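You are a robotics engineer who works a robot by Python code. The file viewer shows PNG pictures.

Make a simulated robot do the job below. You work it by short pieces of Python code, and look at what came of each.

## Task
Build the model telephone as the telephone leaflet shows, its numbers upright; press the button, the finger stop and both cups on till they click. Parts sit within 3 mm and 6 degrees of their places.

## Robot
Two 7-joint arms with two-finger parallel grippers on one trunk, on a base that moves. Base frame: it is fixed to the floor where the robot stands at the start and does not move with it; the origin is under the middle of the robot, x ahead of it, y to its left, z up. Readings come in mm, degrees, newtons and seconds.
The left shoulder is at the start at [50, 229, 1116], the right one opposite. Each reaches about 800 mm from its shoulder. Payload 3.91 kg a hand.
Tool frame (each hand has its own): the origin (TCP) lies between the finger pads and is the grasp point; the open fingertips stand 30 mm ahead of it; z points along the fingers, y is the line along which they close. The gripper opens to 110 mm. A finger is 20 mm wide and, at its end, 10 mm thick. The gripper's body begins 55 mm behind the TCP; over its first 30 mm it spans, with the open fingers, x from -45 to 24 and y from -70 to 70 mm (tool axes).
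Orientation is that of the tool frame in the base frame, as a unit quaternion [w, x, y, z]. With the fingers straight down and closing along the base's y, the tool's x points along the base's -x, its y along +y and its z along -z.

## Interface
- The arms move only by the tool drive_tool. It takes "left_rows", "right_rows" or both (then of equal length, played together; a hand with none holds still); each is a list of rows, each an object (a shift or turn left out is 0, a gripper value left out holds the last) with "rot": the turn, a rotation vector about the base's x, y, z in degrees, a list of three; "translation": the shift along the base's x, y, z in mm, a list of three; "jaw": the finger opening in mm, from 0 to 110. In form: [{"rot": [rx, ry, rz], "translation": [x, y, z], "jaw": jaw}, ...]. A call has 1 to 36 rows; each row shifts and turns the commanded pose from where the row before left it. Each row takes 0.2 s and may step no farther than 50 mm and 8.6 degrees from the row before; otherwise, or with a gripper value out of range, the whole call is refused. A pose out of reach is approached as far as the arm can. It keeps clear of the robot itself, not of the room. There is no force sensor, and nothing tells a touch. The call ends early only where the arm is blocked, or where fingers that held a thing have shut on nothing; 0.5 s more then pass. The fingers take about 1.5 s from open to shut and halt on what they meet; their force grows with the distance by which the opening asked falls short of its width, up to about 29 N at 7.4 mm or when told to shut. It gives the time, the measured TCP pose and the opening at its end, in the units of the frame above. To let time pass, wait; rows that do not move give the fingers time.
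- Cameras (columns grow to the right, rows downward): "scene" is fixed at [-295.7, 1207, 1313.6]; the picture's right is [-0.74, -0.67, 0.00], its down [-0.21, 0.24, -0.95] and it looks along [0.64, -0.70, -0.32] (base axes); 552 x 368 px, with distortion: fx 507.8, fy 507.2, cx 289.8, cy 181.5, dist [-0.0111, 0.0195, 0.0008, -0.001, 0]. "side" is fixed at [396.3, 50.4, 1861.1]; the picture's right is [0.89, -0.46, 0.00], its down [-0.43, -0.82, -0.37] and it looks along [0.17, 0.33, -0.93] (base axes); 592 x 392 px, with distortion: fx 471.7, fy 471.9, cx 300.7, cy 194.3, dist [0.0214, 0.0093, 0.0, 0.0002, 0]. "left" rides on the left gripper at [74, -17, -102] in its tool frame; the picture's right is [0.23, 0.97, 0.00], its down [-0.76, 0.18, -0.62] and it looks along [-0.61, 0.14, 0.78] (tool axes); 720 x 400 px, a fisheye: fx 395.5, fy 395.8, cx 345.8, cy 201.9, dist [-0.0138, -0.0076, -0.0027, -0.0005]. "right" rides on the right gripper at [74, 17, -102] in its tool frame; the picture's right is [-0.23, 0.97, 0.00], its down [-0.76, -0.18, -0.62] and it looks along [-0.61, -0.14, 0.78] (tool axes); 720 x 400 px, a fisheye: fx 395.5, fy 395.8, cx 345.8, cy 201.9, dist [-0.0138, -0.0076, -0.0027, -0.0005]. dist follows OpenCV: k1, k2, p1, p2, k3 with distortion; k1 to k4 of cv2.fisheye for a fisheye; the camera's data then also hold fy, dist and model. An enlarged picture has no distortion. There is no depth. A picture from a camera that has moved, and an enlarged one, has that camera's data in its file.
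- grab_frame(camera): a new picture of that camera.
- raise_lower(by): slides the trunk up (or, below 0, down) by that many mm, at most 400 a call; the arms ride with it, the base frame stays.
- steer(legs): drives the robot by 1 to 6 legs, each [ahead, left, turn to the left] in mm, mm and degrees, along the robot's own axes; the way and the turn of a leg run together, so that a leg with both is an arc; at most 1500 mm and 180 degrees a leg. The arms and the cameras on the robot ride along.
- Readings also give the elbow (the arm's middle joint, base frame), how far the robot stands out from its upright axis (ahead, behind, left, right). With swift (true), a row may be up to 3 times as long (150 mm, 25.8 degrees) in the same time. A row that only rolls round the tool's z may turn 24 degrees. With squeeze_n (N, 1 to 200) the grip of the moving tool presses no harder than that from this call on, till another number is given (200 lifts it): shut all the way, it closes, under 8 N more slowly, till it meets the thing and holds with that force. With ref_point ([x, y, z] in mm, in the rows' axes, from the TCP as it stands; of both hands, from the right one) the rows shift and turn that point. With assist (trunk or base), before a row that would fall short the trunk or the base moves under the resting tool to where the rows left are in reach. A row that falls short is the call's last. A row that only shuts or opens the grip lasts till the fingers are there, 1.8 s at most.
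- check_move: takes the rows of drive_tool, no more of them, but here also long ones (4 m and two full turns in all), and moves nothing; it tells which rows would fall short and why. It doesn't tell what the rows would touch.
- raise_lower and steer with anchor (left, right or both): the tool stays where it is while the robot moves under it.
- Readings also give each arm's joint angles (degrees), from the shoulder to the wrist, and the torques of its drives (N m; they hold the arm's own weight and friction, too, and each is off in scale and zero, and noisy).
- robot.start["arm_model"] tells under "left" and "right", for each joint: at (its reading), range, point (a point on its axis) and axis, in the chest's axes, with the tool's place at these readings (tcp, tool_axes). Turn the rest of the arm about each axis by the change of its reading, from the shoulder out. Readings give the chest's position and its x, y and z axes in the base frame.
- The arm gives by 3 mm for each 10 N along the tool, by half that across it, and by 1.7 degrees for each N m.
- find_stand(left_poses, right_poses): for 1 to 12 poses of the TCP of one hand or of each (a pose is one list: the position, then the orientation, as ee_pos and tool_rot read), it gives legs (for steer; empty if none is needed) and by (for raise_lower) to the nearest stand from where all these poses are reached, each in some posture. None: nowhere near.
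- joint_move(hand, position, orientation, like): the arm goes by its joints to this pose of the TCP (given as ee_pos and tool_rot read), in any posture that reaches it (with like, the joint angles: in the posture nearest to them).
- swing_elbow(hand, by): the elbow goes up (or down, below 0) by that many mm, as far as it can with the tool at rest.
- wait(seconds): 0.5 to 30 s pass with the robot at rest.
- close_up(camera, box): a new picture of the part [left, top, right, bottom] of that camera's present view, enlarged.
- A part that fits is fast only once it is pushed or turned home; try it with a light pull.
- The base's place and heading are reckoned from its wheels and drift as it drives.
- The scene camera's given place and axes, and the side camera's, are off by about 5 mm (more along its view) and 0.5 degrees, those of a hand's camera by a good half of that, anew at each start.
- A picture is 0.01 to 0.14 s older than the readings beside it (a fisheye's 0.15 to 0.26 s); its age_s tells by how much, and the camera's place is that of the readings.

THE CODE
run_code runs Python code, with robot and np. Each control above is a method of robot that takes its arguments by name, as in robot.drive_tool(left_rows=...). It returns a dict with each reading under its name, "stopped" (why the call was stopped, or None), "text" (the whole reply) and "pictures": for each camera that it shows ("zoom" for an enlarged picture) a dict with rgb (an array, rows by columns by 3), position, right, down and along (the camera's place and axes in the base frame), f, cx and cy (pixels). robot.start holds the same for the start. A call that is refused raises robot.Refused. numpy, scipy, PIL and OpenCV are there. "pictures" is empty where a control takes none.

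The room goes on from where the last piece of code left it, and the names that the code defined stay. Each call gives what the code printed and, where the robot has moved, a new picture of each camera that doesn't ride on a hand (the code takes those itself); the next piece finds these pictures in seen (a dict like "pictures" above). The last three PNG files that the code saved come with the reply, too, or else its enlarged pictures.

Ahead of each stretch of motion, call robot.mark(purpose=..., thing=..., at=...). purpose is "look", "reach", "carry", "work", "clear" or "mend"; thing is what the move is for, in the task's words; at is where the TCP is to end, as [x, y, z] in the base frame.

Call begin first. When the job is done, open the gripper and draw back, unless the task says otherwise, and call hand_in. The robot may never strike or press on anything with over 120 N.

Request:
begin()

```text
The code runs in /workdir/runs/start0.
clock: 0.0
left_ee_pos: [357.8, 442.5, 1108.4]
left_tool_rot: [-0.001, 0.0, 1.0, 0.0]
left_finger_gap: 110.0
left_joint angles: [-0.1, 114.3, 14.4, 101.6, 117.0, -97.9, 16.7]
left_joint torques: [6.29, 9.19, 5.35, -1.65, -0.04, 0.14, 0.01]
left_elbow: [70.6, 509.7, 1250.2]
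right_ee_pos: [283.5, 52.5, 1055.1]
right_tool_rot: [-0.001, -0.001, 1.0, 0.0]
right_finger_gap: 109.9
right_joint angles: [94.4, 2.2, -69.1, 108.8, -78.5, 108.3, -70.7]
right_joint torques: [10.61, 0.81, 6.26, 0.58, 0.06, 0.17, 0.0]
right_elbow: [359.1, -220.9, 1146.5]
trunk travel left (down, up): [-336.0, 167.0]
robot x, y, heading: [1.8, -1.0, 0.0]
stands out: [418.0, 295.0, 577.0, 295.0]
chest position: [-0.7, -0.4, 1116.8]
chest axes: [[1.0, 0.0, 0.0], [0.0, 1.0, 0.0], [0.0, 0.0, 1.0]]
at 0 s; pictures: scene, side
```

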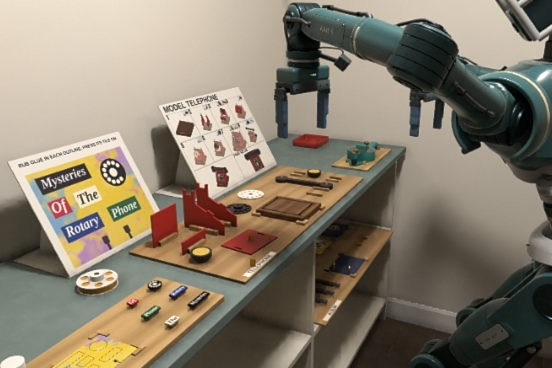

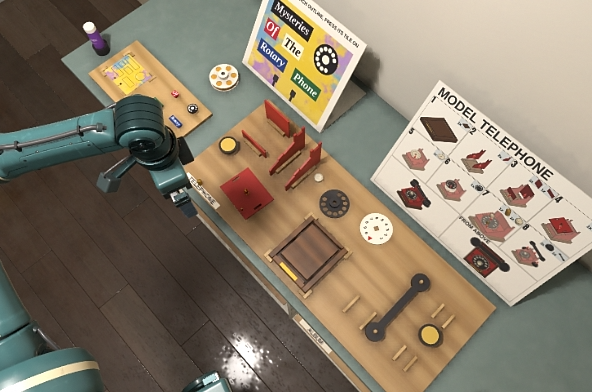

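```python
from PIL import Image
import cv2, json
print(robot.start.keys())
print(robot.start['arm_model'])
def save(p,name,scale=1):
    im=Image.fromarray(p['rgb'] if isinstance(p,dict) else p)
    if scale!=1: im=im.resize((int(im.width*scale),int(im.height*scale)),Image.LANCZOS)
    im.save(name)
r=robot.close_up(camera='side',box=[370,70,592,310])
print(r['text']); p=r['pictures']['zoom']; print({k:v for k,v in p.items() if k!='rgb'}, p['rgb'].shape)
save(p,'a.png',2)
r=robot.close_up(camera='scene',box=[150,80,290,210])
p=r['pictures']['zoom'];save(p,'b.png',2)
```

```text
dict_keys(['stopped', 'text', 'clock', 'left_ee_pos', 'left_tool_rot', 'left_finger_gap', 'left_joint angles', 'left_joint torques', 'left_elbow', 'right_ee_pos', 'right_tool_rot', 'right_finger_gap', 'right_joint angles', 'right_joint torques', 'right_elbow', 'trunk travel left (down, up)', 'robot x, y, heading', 'stands out', 'chest position', 'chest axes', 'pictures', 'arm_model'])
{'left': {'at': [-0.07, 114.34, 14.43, 101.63, 116.97, -97.94, 16.68], 'range': [[-66.0, 170.0], [-23.0, 147.0], [-147.0, 147.0], [2.0, 144.0], [-164.0, 164.0], [-115.0, 115.0], [-172.0, 172.0]], 'point': [[50.0, 164.6, 0.0], [50.0, 229.0, 0.0], [50.0, 313.7, 38.3], [69.5, 509.4, 132.3], [164.5, 499.5, 154.5], [358.1, 441.6, 182.7], [358.1, 441.6, 127.7]], 'axis': [[0.0, -1.0, 0.0], [1.0, 0.0, -0.0013], [-0.0005, -0.9111, -0.4122], [0.2481, 0.3992, -0.8827], [-0.9487, 0.2842, -0.1382], [-0.287, -0.9579, 0.0], [-0.0001, 0.0, 1.0]], 'slides': [False, False, False, False, False, False, False], 'tcp': [358.1, 441.6, -7.3], 'tool_axes': [[-1.0, -0.0001, -0.0001], [-0.0001, 1.0, 0.0], [0.0001, 0.0, -1.0]]}, 'right': {'at': [94.43, 2.2, -69.1, 108.85, -78.52, 108.32, -70.68], 'range': [[-66.0, 170.0], [-23.0, 147.0], [-147.0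, 147.0], [2.0, 144.0], [-164.0, 164.0], [-115.0, 115.0], [-172.0, 172.0]], 'point': [[50.0, -164.6, 0.0], [50.0, -229.0, 0.0], [142.7, -232.6, 7.2], [359.0, -222.2, 31.1], [347.8, -130.9, 65.0], [283.7, 51.8, 129.2], [283.7, 51.8, 74.2]], 'axis': [[0.0, -1.0, 0.0], [0.0772, 0.0, -0.997], [0.9963, -0.0384, 0.0772], [-0.0858, -0.3565, 0.9303], [-0.3141, 0.8958, 0.3144], [-0.9437, -0.3309, 0.0001], [-0.0001, 0.0, -1.0]], 'slides': [False, False, False, False, False, False, False], 'tcp': [283.7, 51.8, -60.8], 'tool_axes': [[-1.0, 0.0, 0.0001], [0.0, 1.0, 0.0], [-0.0001, 0.0, -1.0]]}}
1.64 times; it has an f, cx and cy of its own
{'position': array([ 396.3,   50.4, 1861.1]), 'right': array([ 0.8868, -0.4621,  0.    ]), 'down': array([-0.4295, -0.8244, -0.3687]), 'along': array([ 0.1704,  0.327 , -0.9295]), 'f': 773.3, 'cx': 101.1, 'cy': 203.2, 'age_s': 0.037} (393, 592, 3)
at 0 s; pictures: a.png, b.png
```

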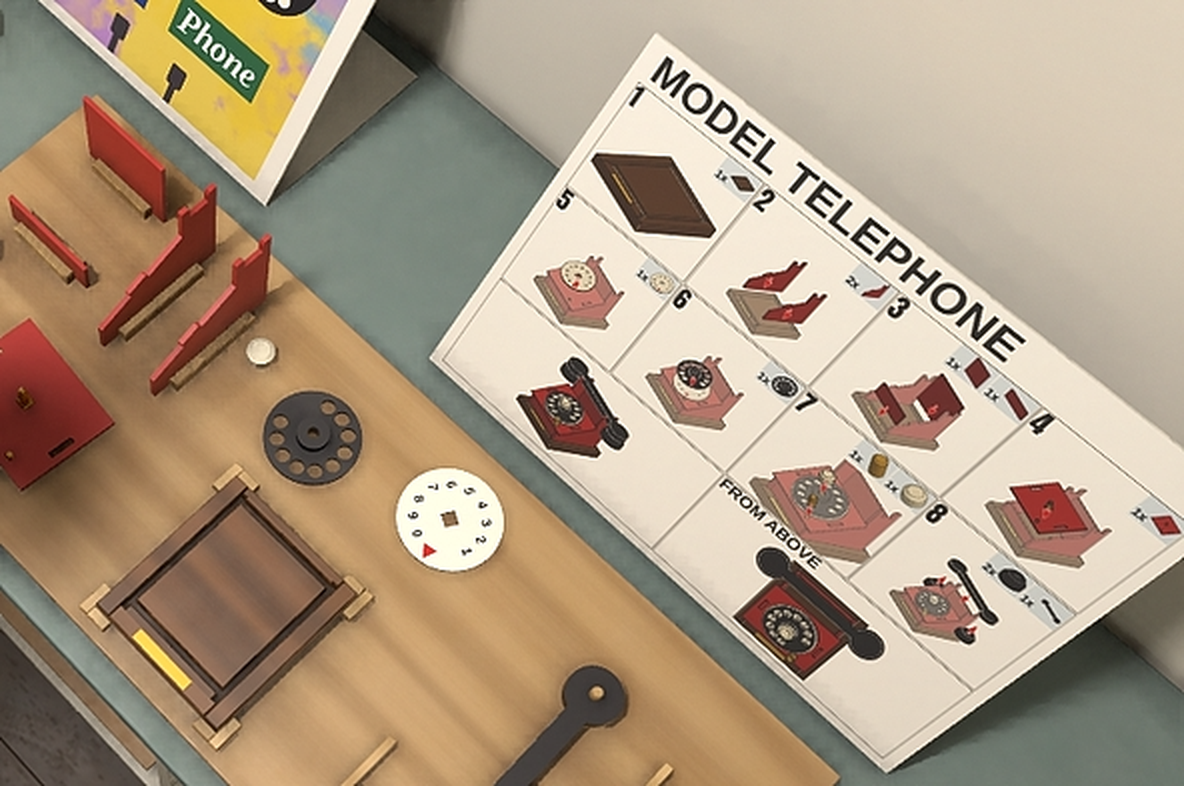

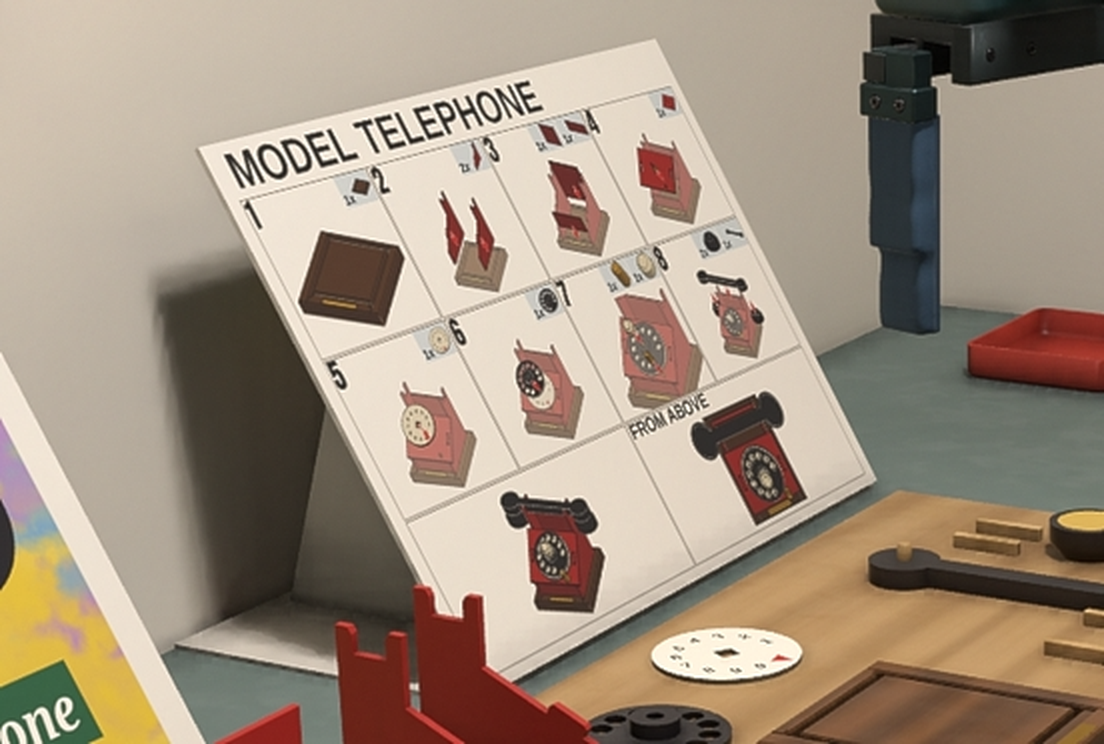

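```python
def zoom(cam,cx,cy,w=None):
    W,H={'side':(592,392),'scene':(552,368),'left':(720,400),'right':(720,400)}[cam]
    if w is None: w=W/6
    h=w*H/W
    x0=min(max(cx-w/2,0),W-w); y0=min(max(cy-h/2,0),H-h)
    r=robot.close_up(camera=cam,box=[x0,y0,x0+w,y0+h])
    return r['pictures']['zoom']
def proj(p,X):
    X=np.atleast_2d(np.array(X,float))-p['position']
    x=X@p['right'];y=X@p['down'];z=X@p['along']
    a=x/z;b=y/z
    if 'dist' in p and p.get('dist') is not None:
        d=p['dist']
        if len(d)==4:
            r=np.hypot(x,y);th=np.arctan2(r,z)
            thd=th*(1+d[0]*th**2+d[1]*th**4+d[2]*th**6+d[3]*th**8)
            a=x/np.maximum(r,1e-9)*thd;b=y/np.maximum(r,1e-9)*thd
        else:
            r2=a*a+b*b;k=1+d[0]*r2+d[1]*r2**2+d[4]*r2**3
            a,b=a*k+2*d[2]*a*b+d[3]*(r2+2*a*a), b*k+d[2]*(r2+2*b*b)+2*d[3]*a*b
    return np.stack([p['cx']+p['f']*a,p['cy']+p.get('fy',p['f'])*b],-1)
def ray(p,uv):
    uv=np.array(uv,float)
    K=np.array([[p['f'],0,p['cx']],[0,p.get('fy',p['f']),p['cy']],[0,0,1]])
    if 'dist' in p and p.get('dist') is not None:
        d=np.array(p['dist'],float)
        if len(d)==4: ab=cv2.fisheye.undistortPoints(uv.reshape(1,1,2),K,d).ravel()
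        else: ab=cv2.undistortPoints(uv.reshape(1,1,2),K,d).ravel()
    else: ab=np.array([(uv[0]-p['cx'])/p['f'],(uv[1]-p['cy'])/p.get('fy',p['f'])])
    v=ab[0]*p['right']+ab[1]*p['down']+p['along']
    return v/np.linalg.norm(v)
def atz(p,uv,z):
    v=ray(p,uv);return p['position']+v*(z-p['position'][2])/v[2]
def tri(*obs):
    A=np.zeros((3,3));b=np.zeros(3)
    for p,uv in obs:
        v=ray(p,uv);M=np.eye(3)-np.outer(v,v);A+=M;b+=M@p['position']
    X=np.linalg.solve(A,b)
    res=[np.linalg.norm(np.cross(X-p['position'],ray(p,uv))) for p,uv in obs]
    return X,np.round(res,1)
np.set_printoptions(precision=2,suppress=True,linewidth=160)
S0=robot.start['pictures']
print({k:v for k,v in S0['side'].items() if k!='rgb'})
pa=robot.close_up(camera='side',box=[370,70,592,310])['pictures']['zoom']
pb=robot.close_up(camera='scene',box=[150,80,290,210])['pictures']['zoom']
TL=tri((pa,(657/2,33/2)),(pb,(197/2,147/2)));BR=tri((pa,(888/2,772/2)),(pb,(876/2,482/2)))
print(TL,BR)
BL=atz(pa,(430/2,357/2),BR[0][2]);print(BL)
TL=TL[0];BR=BR[0]
def planeview(cam,O,U,V,w,h,res,zs=None):
    # image of plane O+u*U+v*V, (unit vectors) size w,h mm
    us,vs=np.meshgrid(np.arange(int(w*res))/res,np.arange(int(h*res))/res)
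    X=O+us.reshape(-1,1)*U+vs.reshape(-1,1)*V
    if zs is None:
        c=proj(S0[cam],[O+w/2*U+h/2*V])[0]
        cs=proj(S0[cam],[O,O+w*U,O+h*V,O+w*U+h*V])
        W,H=S0[cam]['rgb'].shape[1::-1]
        ww=max(np.ptp(cs[:,0]),np.ptp(cs[:,1])*W/H)*1.03
        c=(cs.max(0)+cs.min(0))/2
        zs=zoom(cam,c[0],c[1],max(ww,W/6))
    uv=proj(zs,X).reshape(us.shape+(2,)).astype(np.float32)
    return cv2.remap(zs['rgb'],uv[...,0],uv[...,1],cv2.INTER_CUBIC)
U=(BR-BL);LW=np.linalg.norm(U);U/=LW;V=BL-TL;LH=np.linalg.norm(V);V/=LH
print(LW,LH)
def mosaic(cam,O,U,V,w,h,res,nx,ny):
    return np.vstack([np.hstack([planeview(cam,O+i*w/nx*U+j*h/ny*V,U,V,w/nx,h/ny,res) for i in range(nx)]) for j in range(ny)])
leaf=mosaic('side',TL,U,V,LW,LH,6,6,4)
h,w=leaf.shape[:2]
save(leaf[int(h*.1):int(h*.7),:w//2],'a.png');save(leaf[int(h*.1):int(h*.7),w//2:],'b.png');save(leaf[int(h*.65):,int(w*.1):int(w*.9)],'c.png')
```

```text
{'position': array([ 396.3,   50.4, 1861.1]), 'right': array([ 0.89, -0.46,  0.  ]), 'down': array([-0.43, -0.82, -0.37]), 'along': array([ 0.17,  0.33, -0.93]), 'f': 471.7, 'cx': 300.7, 'cy': 194.3, 'fy': 471.9, 'dist': array([0.02, 0.01, 0.  , 0.  , 0.  ]), 'model': 'radial', 'age_s': 0.037}
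(array([ 902.13,  419.59, 1067.7 ]), array([1., 1.])) (array([876.43, -24.34, 807.2 ]), array([1.2, 1.2]))
[757.74 378.   807.2 ]
419.48419846479794 300.7314560058901
at 0 s; pictures: a.png, b.png
```

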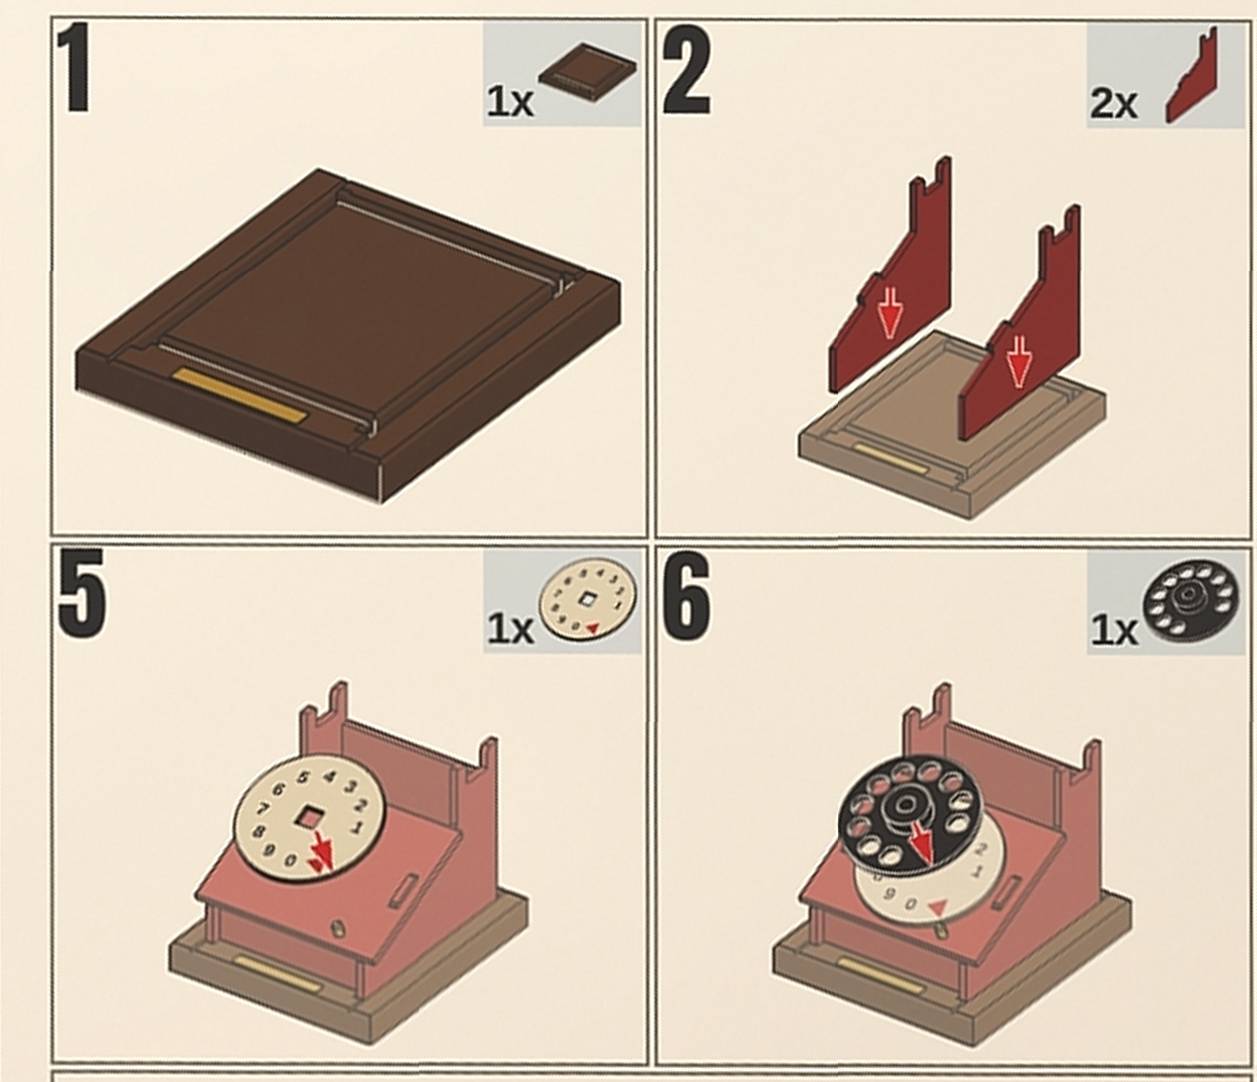

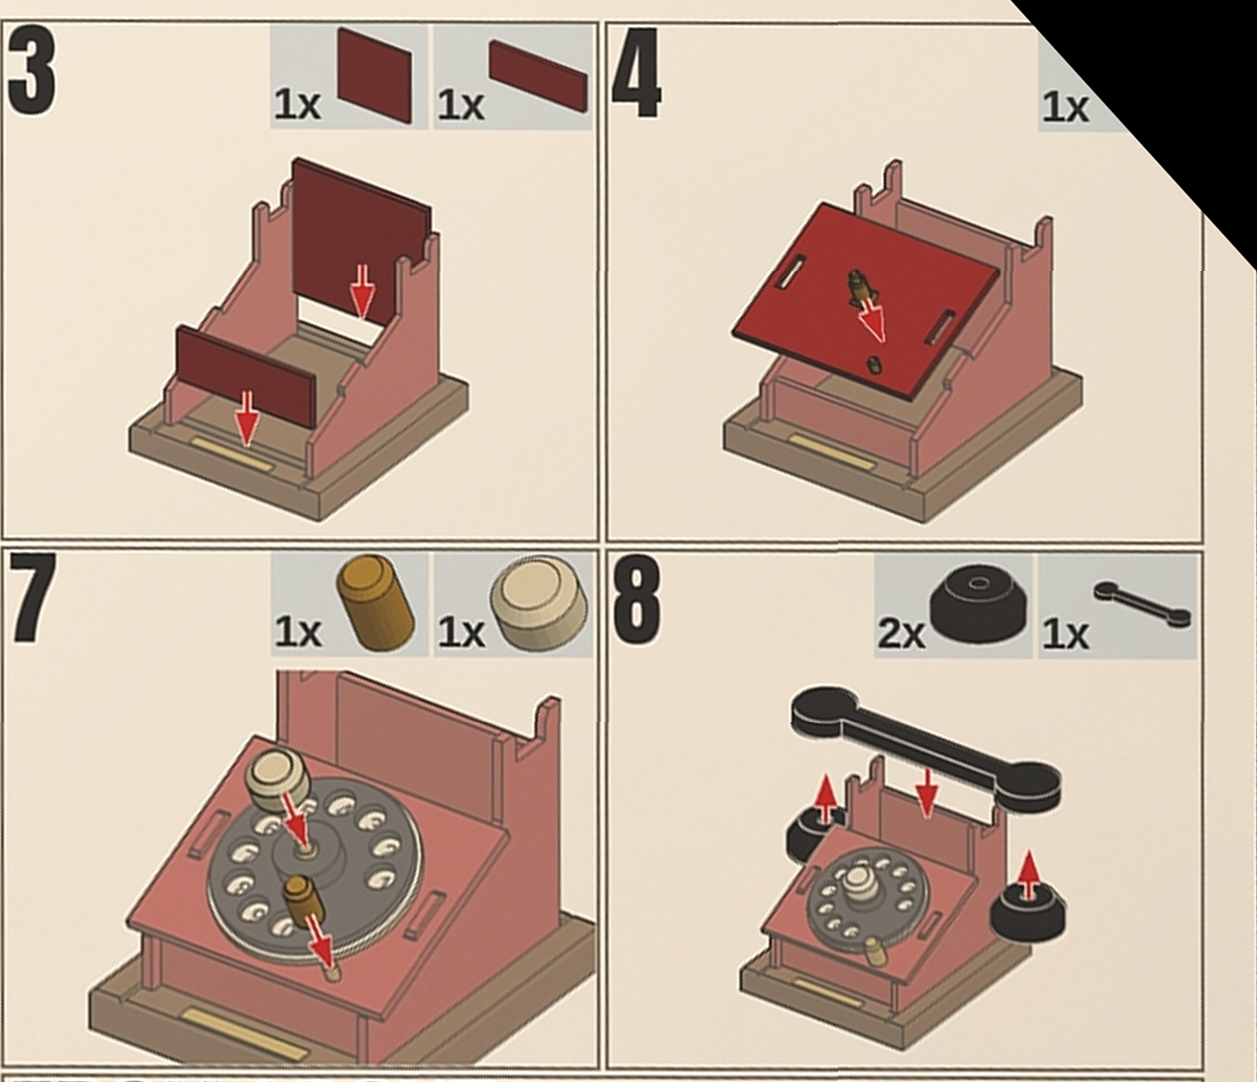

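View /workdir/runs/start0/c.png

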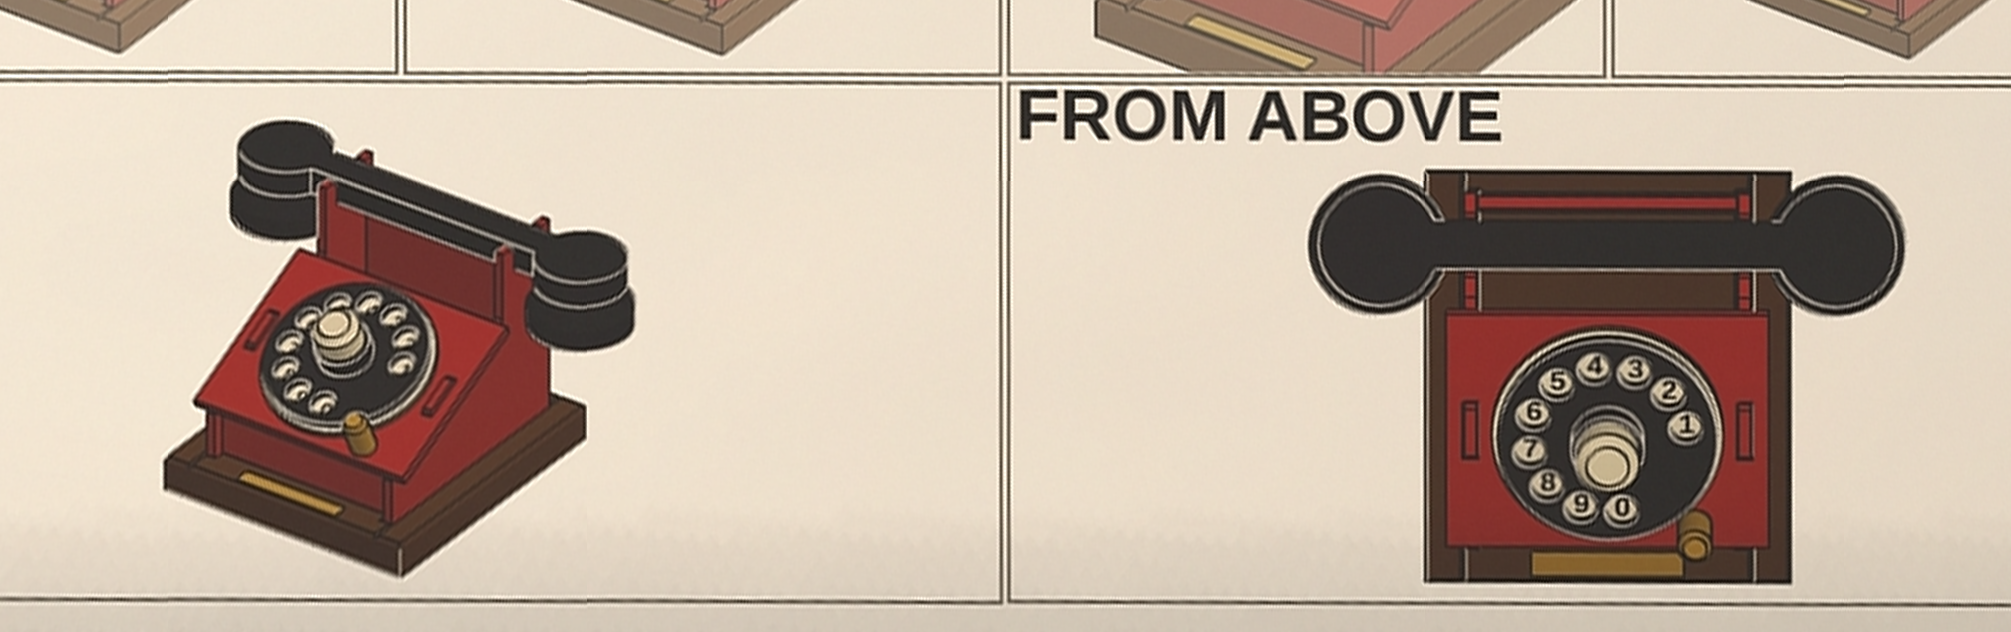

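```python
z1=zoom('scene',195,228,140);save(z1,'a.png',2)
z2=zoom('scene',270,235,140);save(z2,'b.png',2)
z3=zoom('scene',300,190,140);save(z3,'c.png',2)
```

```text
at 0 s; pictures: a.png, b.png, c.png
```

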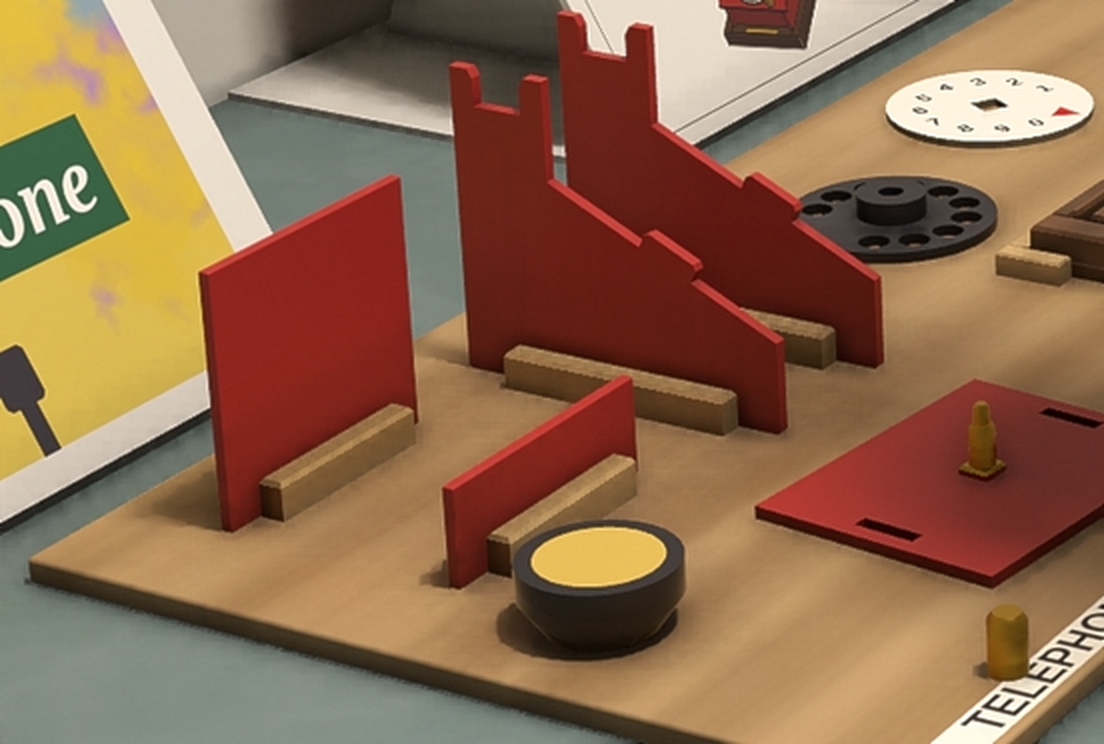

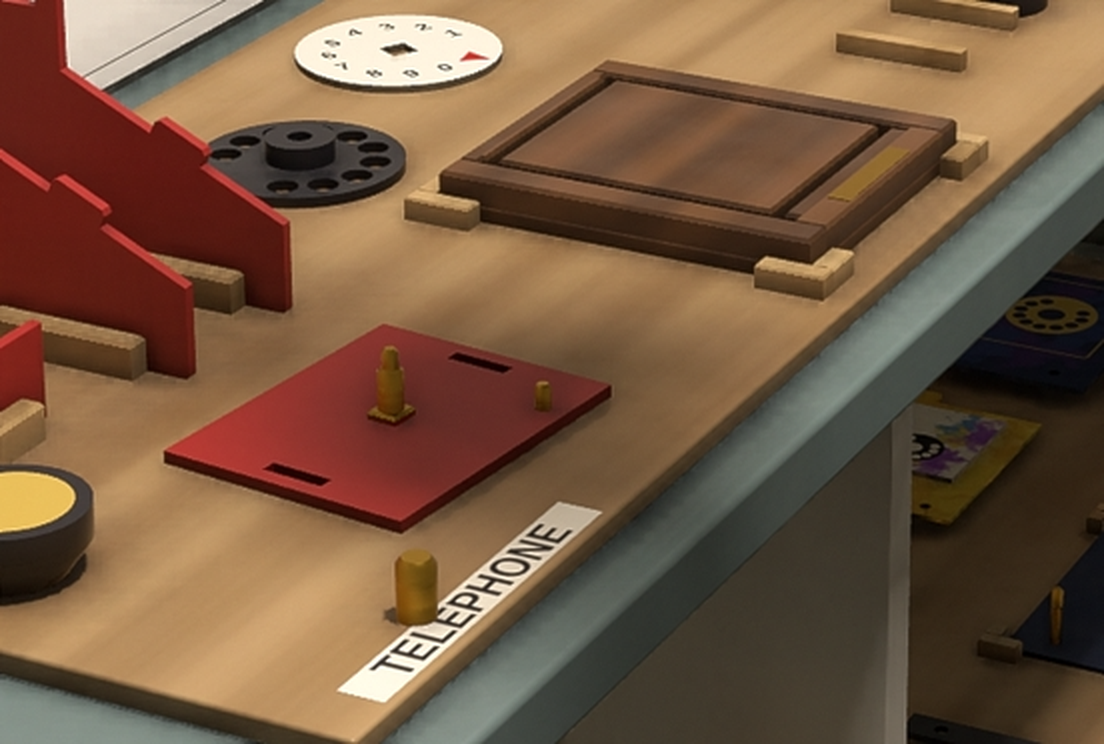

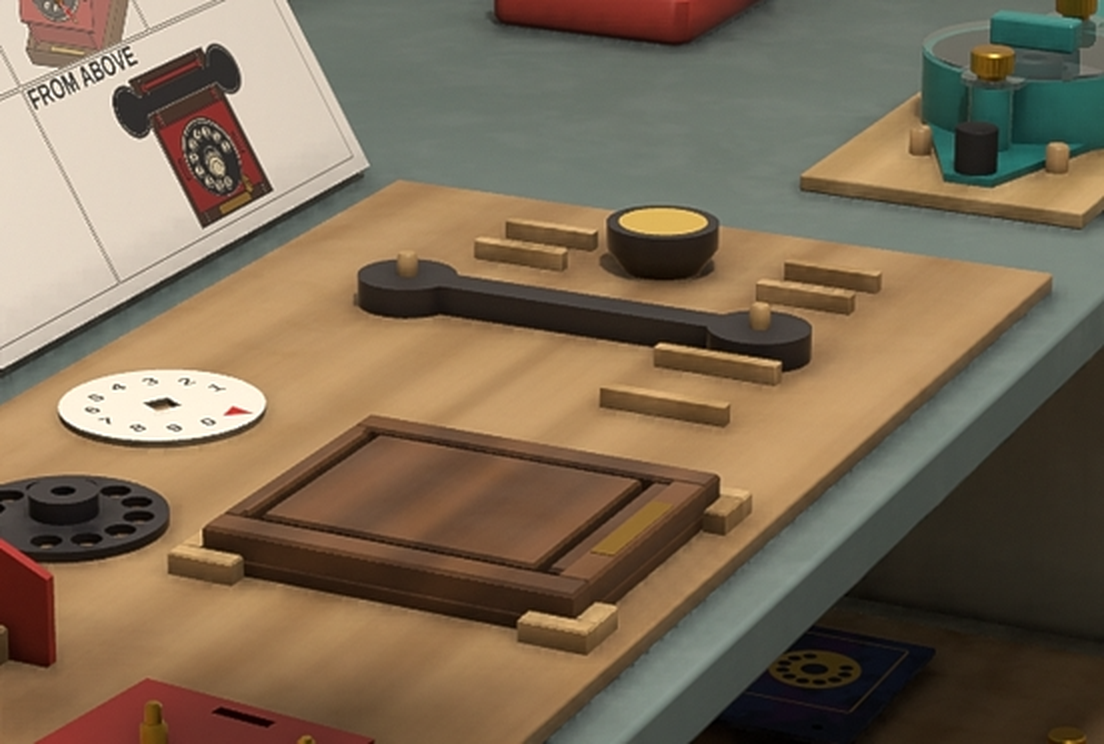

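```python
L0=robot.grab_frame(camera='left')['pictures']['left'];R0=robot.grab_frame(camera='right')['pictures']['right']
save(L0,'a.png',1.5);save(R0,'b.png',1.5)
print({k:v for k,v in L0.items() if k!='rgb'})
z4=zoom('side',300,210,260);save(z4,'c.png',2)
```

```text
{'position': array([ 284.5,  423.7, 1211.4]), 'right': array([-0.23,  0.97,  0.  ]), 'down': array([0.76, 0.18, 0.62]), 'along': array([ 0.61,  0.14, -0.78]), 'f': 395.5, 'cx': 345.8, 'cy': 201.9, 'fy': 395.8, 'dist': array([-0.01, -0.01, -0.  , -0.  ]), 'model': 'fisheye', 'age_s': 0.225}
at 0 s; pictures: a.png, b.png, c.png
```

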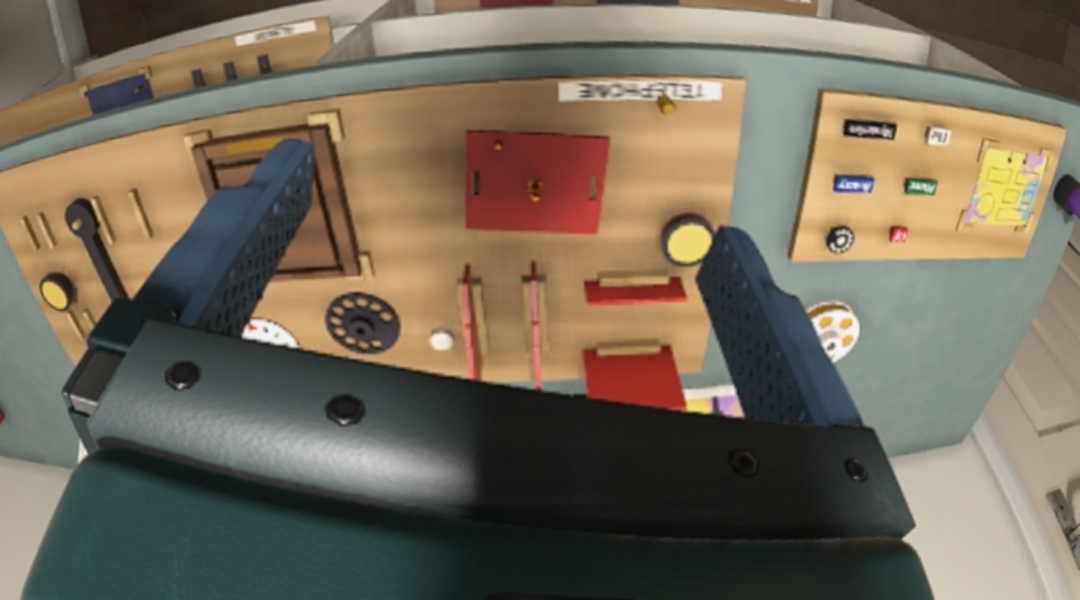

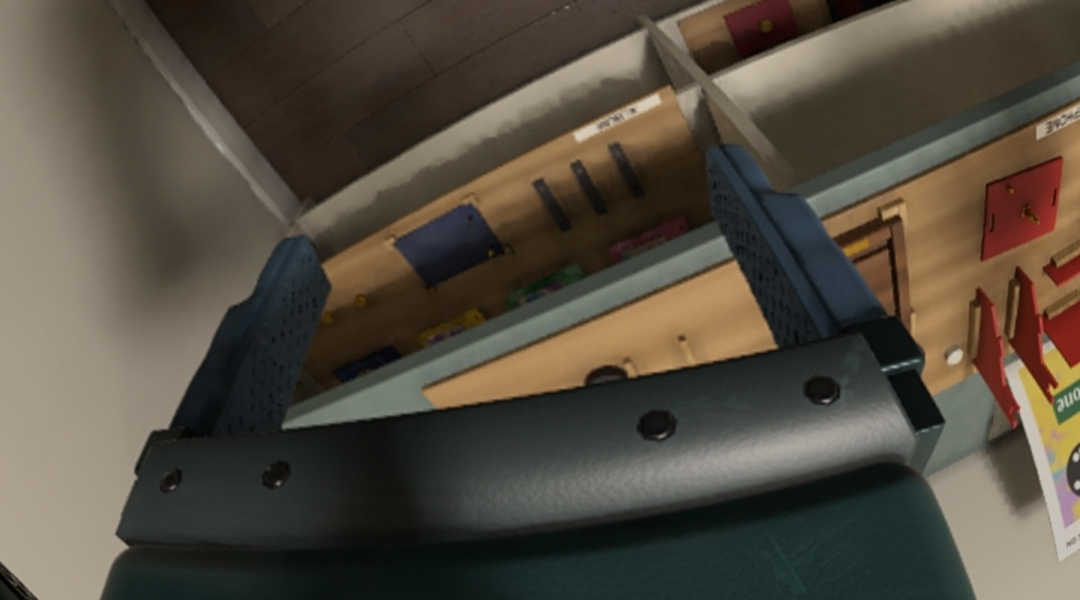

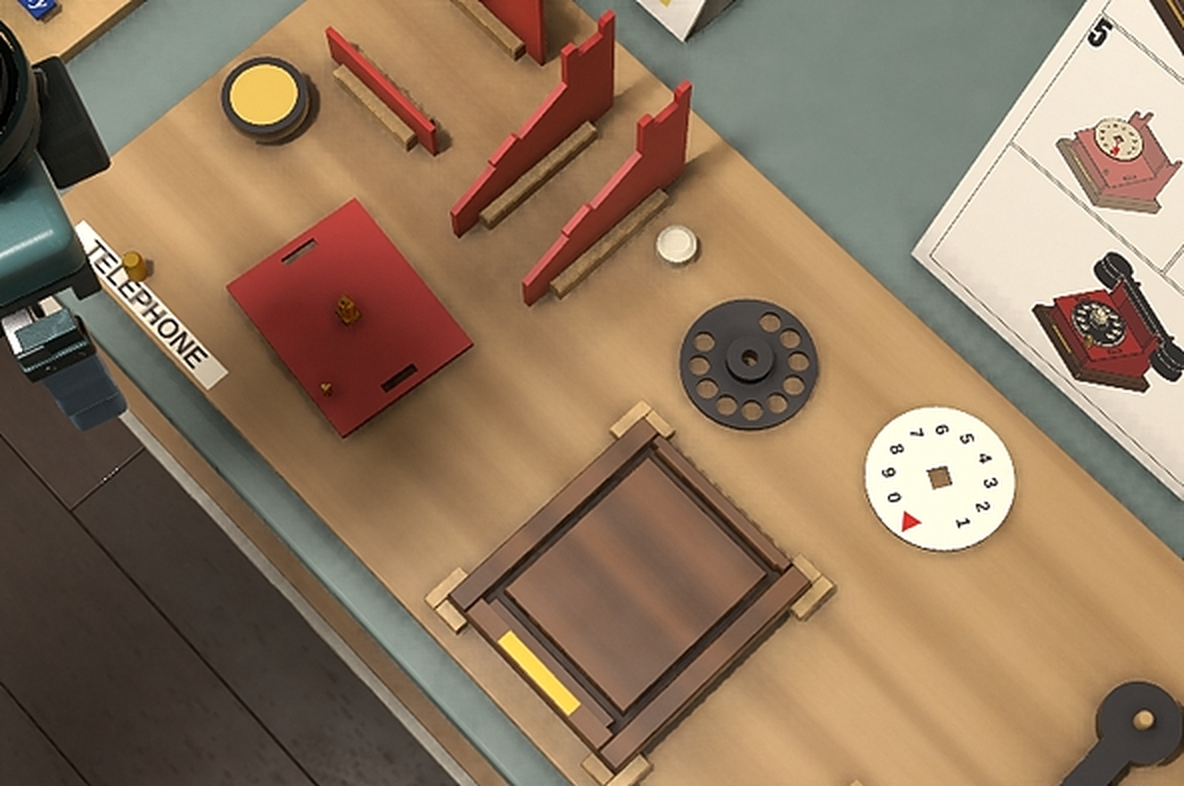

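```python
import time, pickle
from PIL import ImageDraw
def bigview(cam,x0,y0,x1,y1,k=6):
    P=S0[cam];W,H=P['rgb'].shape[1::-1]
    out=dict(position=P['position'].copy(),right=P['right'].copy(),down=P['down'].copy(),along=P['along'].copy(),f=P['f']*k,cx=(P['cx']-x0)*k,cy=(P['cy']-y0)*k,cam=cam)
    ow,oh=int((x1-x0)*k),int((y1-y0)*k)
    acc=np.zeros((oh,ow,3),np.float32);cnt=np.zeros((oh,ow),np.float32)
    w,h=W/k,H/k
    nx=int(np.ceil((x1-x0)/w/0.9));ny=int(np.ceil((y1-y0)/h/0.9))
    for cx in np.linspace(x0+w/2-1,x1-w/2+1,nx) if nx>1 else [(x0+x1)/2]:
        for cy in np.linspace(y0+h/2-1,y1-h/2+1,ny) if ny>1 else [(y0+y1)/2]:
            z=zoom(cam,cx,cy,w);s=out['f']/z['f']
            M=np.array([[s,0,out['cx']-s*z['cx']],[0,s,out['cy']-s*z['cy']]])
            m=np.zeros(z['rgb'].shape[:2],np.float32);m[3:-3,3:-3]=1
            m=cv2.warpAffine(m,M,(ow,oh),flags=cv2.INTER_NEAREST)
            acc+=cv2.warpAffine(z['rgb'].astype(np.float32),M,(ow,oh),flags=cv2.INTER_CUBIC)*m[...,None];cnt+=m
    out['rgb']=np.clip(acc/np.maximum(cnt,1)[...,None],0,255).astype(np.uint8)
    return out
t=time.time()
BS=bigview('side',170,90,505,392)
BC=bigview('scene',120,155,370,290)
print(time.time()-t,BS['rgb'].shape,BC['rgb'].shape)
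z=zoom('left',300,130);print({k:v for k,v in z.items() if k!='rgb'})
save(BC,'a.png');save(BS,'b.png',0.6)
```

```text
14.852651596069336 (1812, 2010, 3) (810, 1500, 3)
{'position': array([ 284.5,  423.7, 1211.4]), 'right': array([-0.23,  0.97,  0.  ]), 'down': array([0.76, 0.18, 0.62]), 'along': array([ 0.61,  0.14, -0.78]), 'f': 2263.4, 'cx': 636.9, 'cy': 787.2, 'age_s': 0.225}
at 0 s; pictures: a.png, b.png
```

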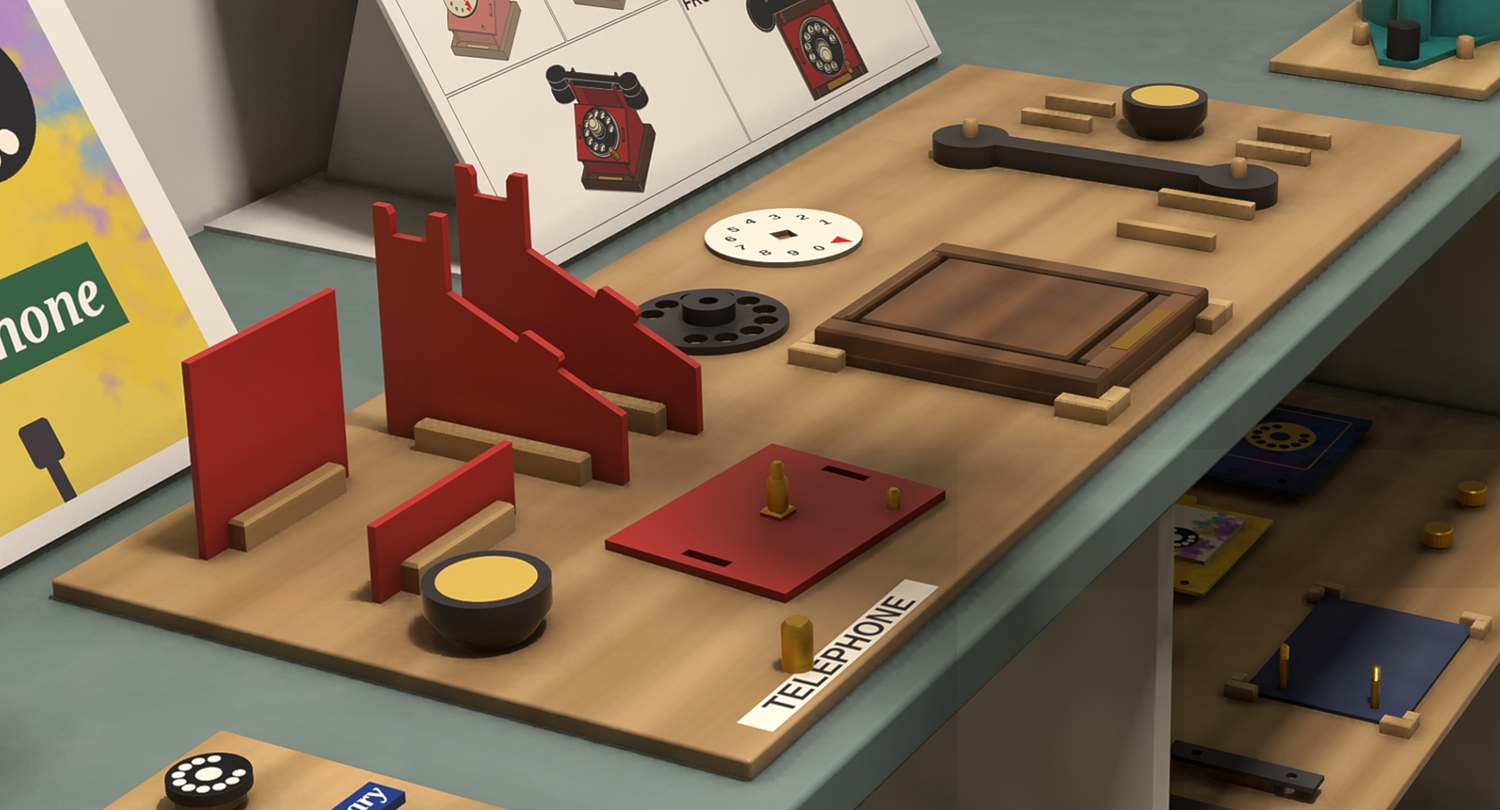

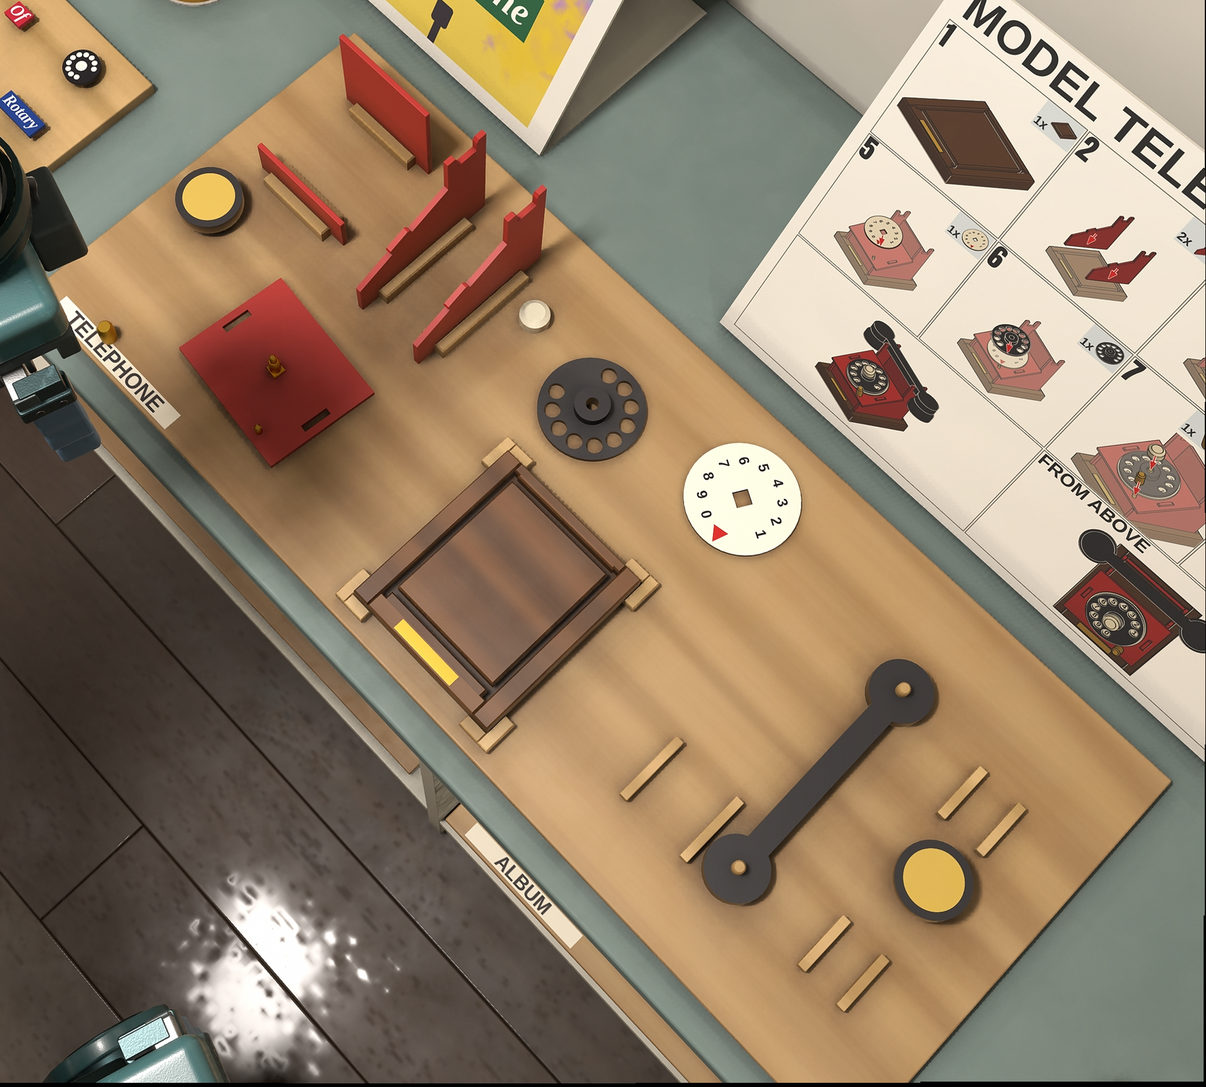

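```python
def handview(cam,a0,b0,a1,b1,f=1600,P=None):
    # pinhole mosaic over normalised coords
    if P is None: P=robot.grab_frame(camera=cam)['pictures'][cam]
    W,H=P['rgb'].shape[1::-1]
    out=dict(position=P['position'].copy(),right=P['right'].copy(),down=P['down'].copy(),along=P['along'].copy(),f=f,cx=-a0*f,cy=-b0*f,cam=cam)
    ow,oh=int((a1-a0)*f),int((b1-b0)*f)
    acc=np.zeros((oh,ow,3),np.float32);cnt=np.zeros((oh,ow),np.float32)
    nx=int(np.ceil(ow/(W*0.93)));ny=int(np.ceil(oh/(H*0.9)))
    As=np.linspace(a0,a1,nx+1);Bs=np.linspace(b0,b1,ny+1)
    for i in range(nx):
        for j in range(ny):
            m=8/f
            aa=np.linspace(As[i]-m,As[i+1]+m,3);bb=np.linspace(Bs[j]-m,Bs[j+1]+m,3)
            pts=[P['position']+1000*(a*P['right']+b*P['down']+P['along']) for a,b in [(aa[0],bb[1]),(aa[2],bb[1]),(aa[1],bb[0]),(aa[1],bb[2])]]
            uv=proj(P,pts);lo=np.maximum(uv.min(0),0);hi=np.minimum(uv.max(0),[W,H])
            if (hi-lo).min()<8: continue
            z=robot.close_up(camera=cam,box=[float(lo[0]),float(lo[1]),float(hi[0]),float(hi[1])])['pictures']['zoom'];s=f/z['f']
            M=np.array([[s,0,out['cx']-s*z['cx']],[0,s,out['cy']-s*z['cy']]])
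            mk=np.zeros(z['rgb'].shape[:2],np.float32);mk[3:-3,3:-3]=1
            mk=cv2.warpAffine(mk,M,(ow,oh),flags=cv2.INTER_NEAREST)
            acc+=cv2.warpAffine(z['rgb'].astype(np.float32),M,(ow,oh),flags=cv2.INTER_CUBIC)*mk[...,None];cnt+=mk
    out['rgb']=np.clip(acc/np.maximum(cnt,1)[...,None],0,255).astype(np.uint8)
    out['valid']=cnt>0
    return out
t=time.time()
BL0=handview('left',-0.85,-0.46,0.62,0.26,f=1500)
BR0=handview('right',-0.7,-0.45,1.45,0.3,f=1000)
print(time.time()-t,BL0['rgb'].shape)
save(BL0,'a.png',0.7)
g=zoom('scene',310,85,170);save(g,'b.png',2)
```

```text
20.59864854812622 (1080, 2205, 3)
at 0 s; pictures: a.png, b.png
```

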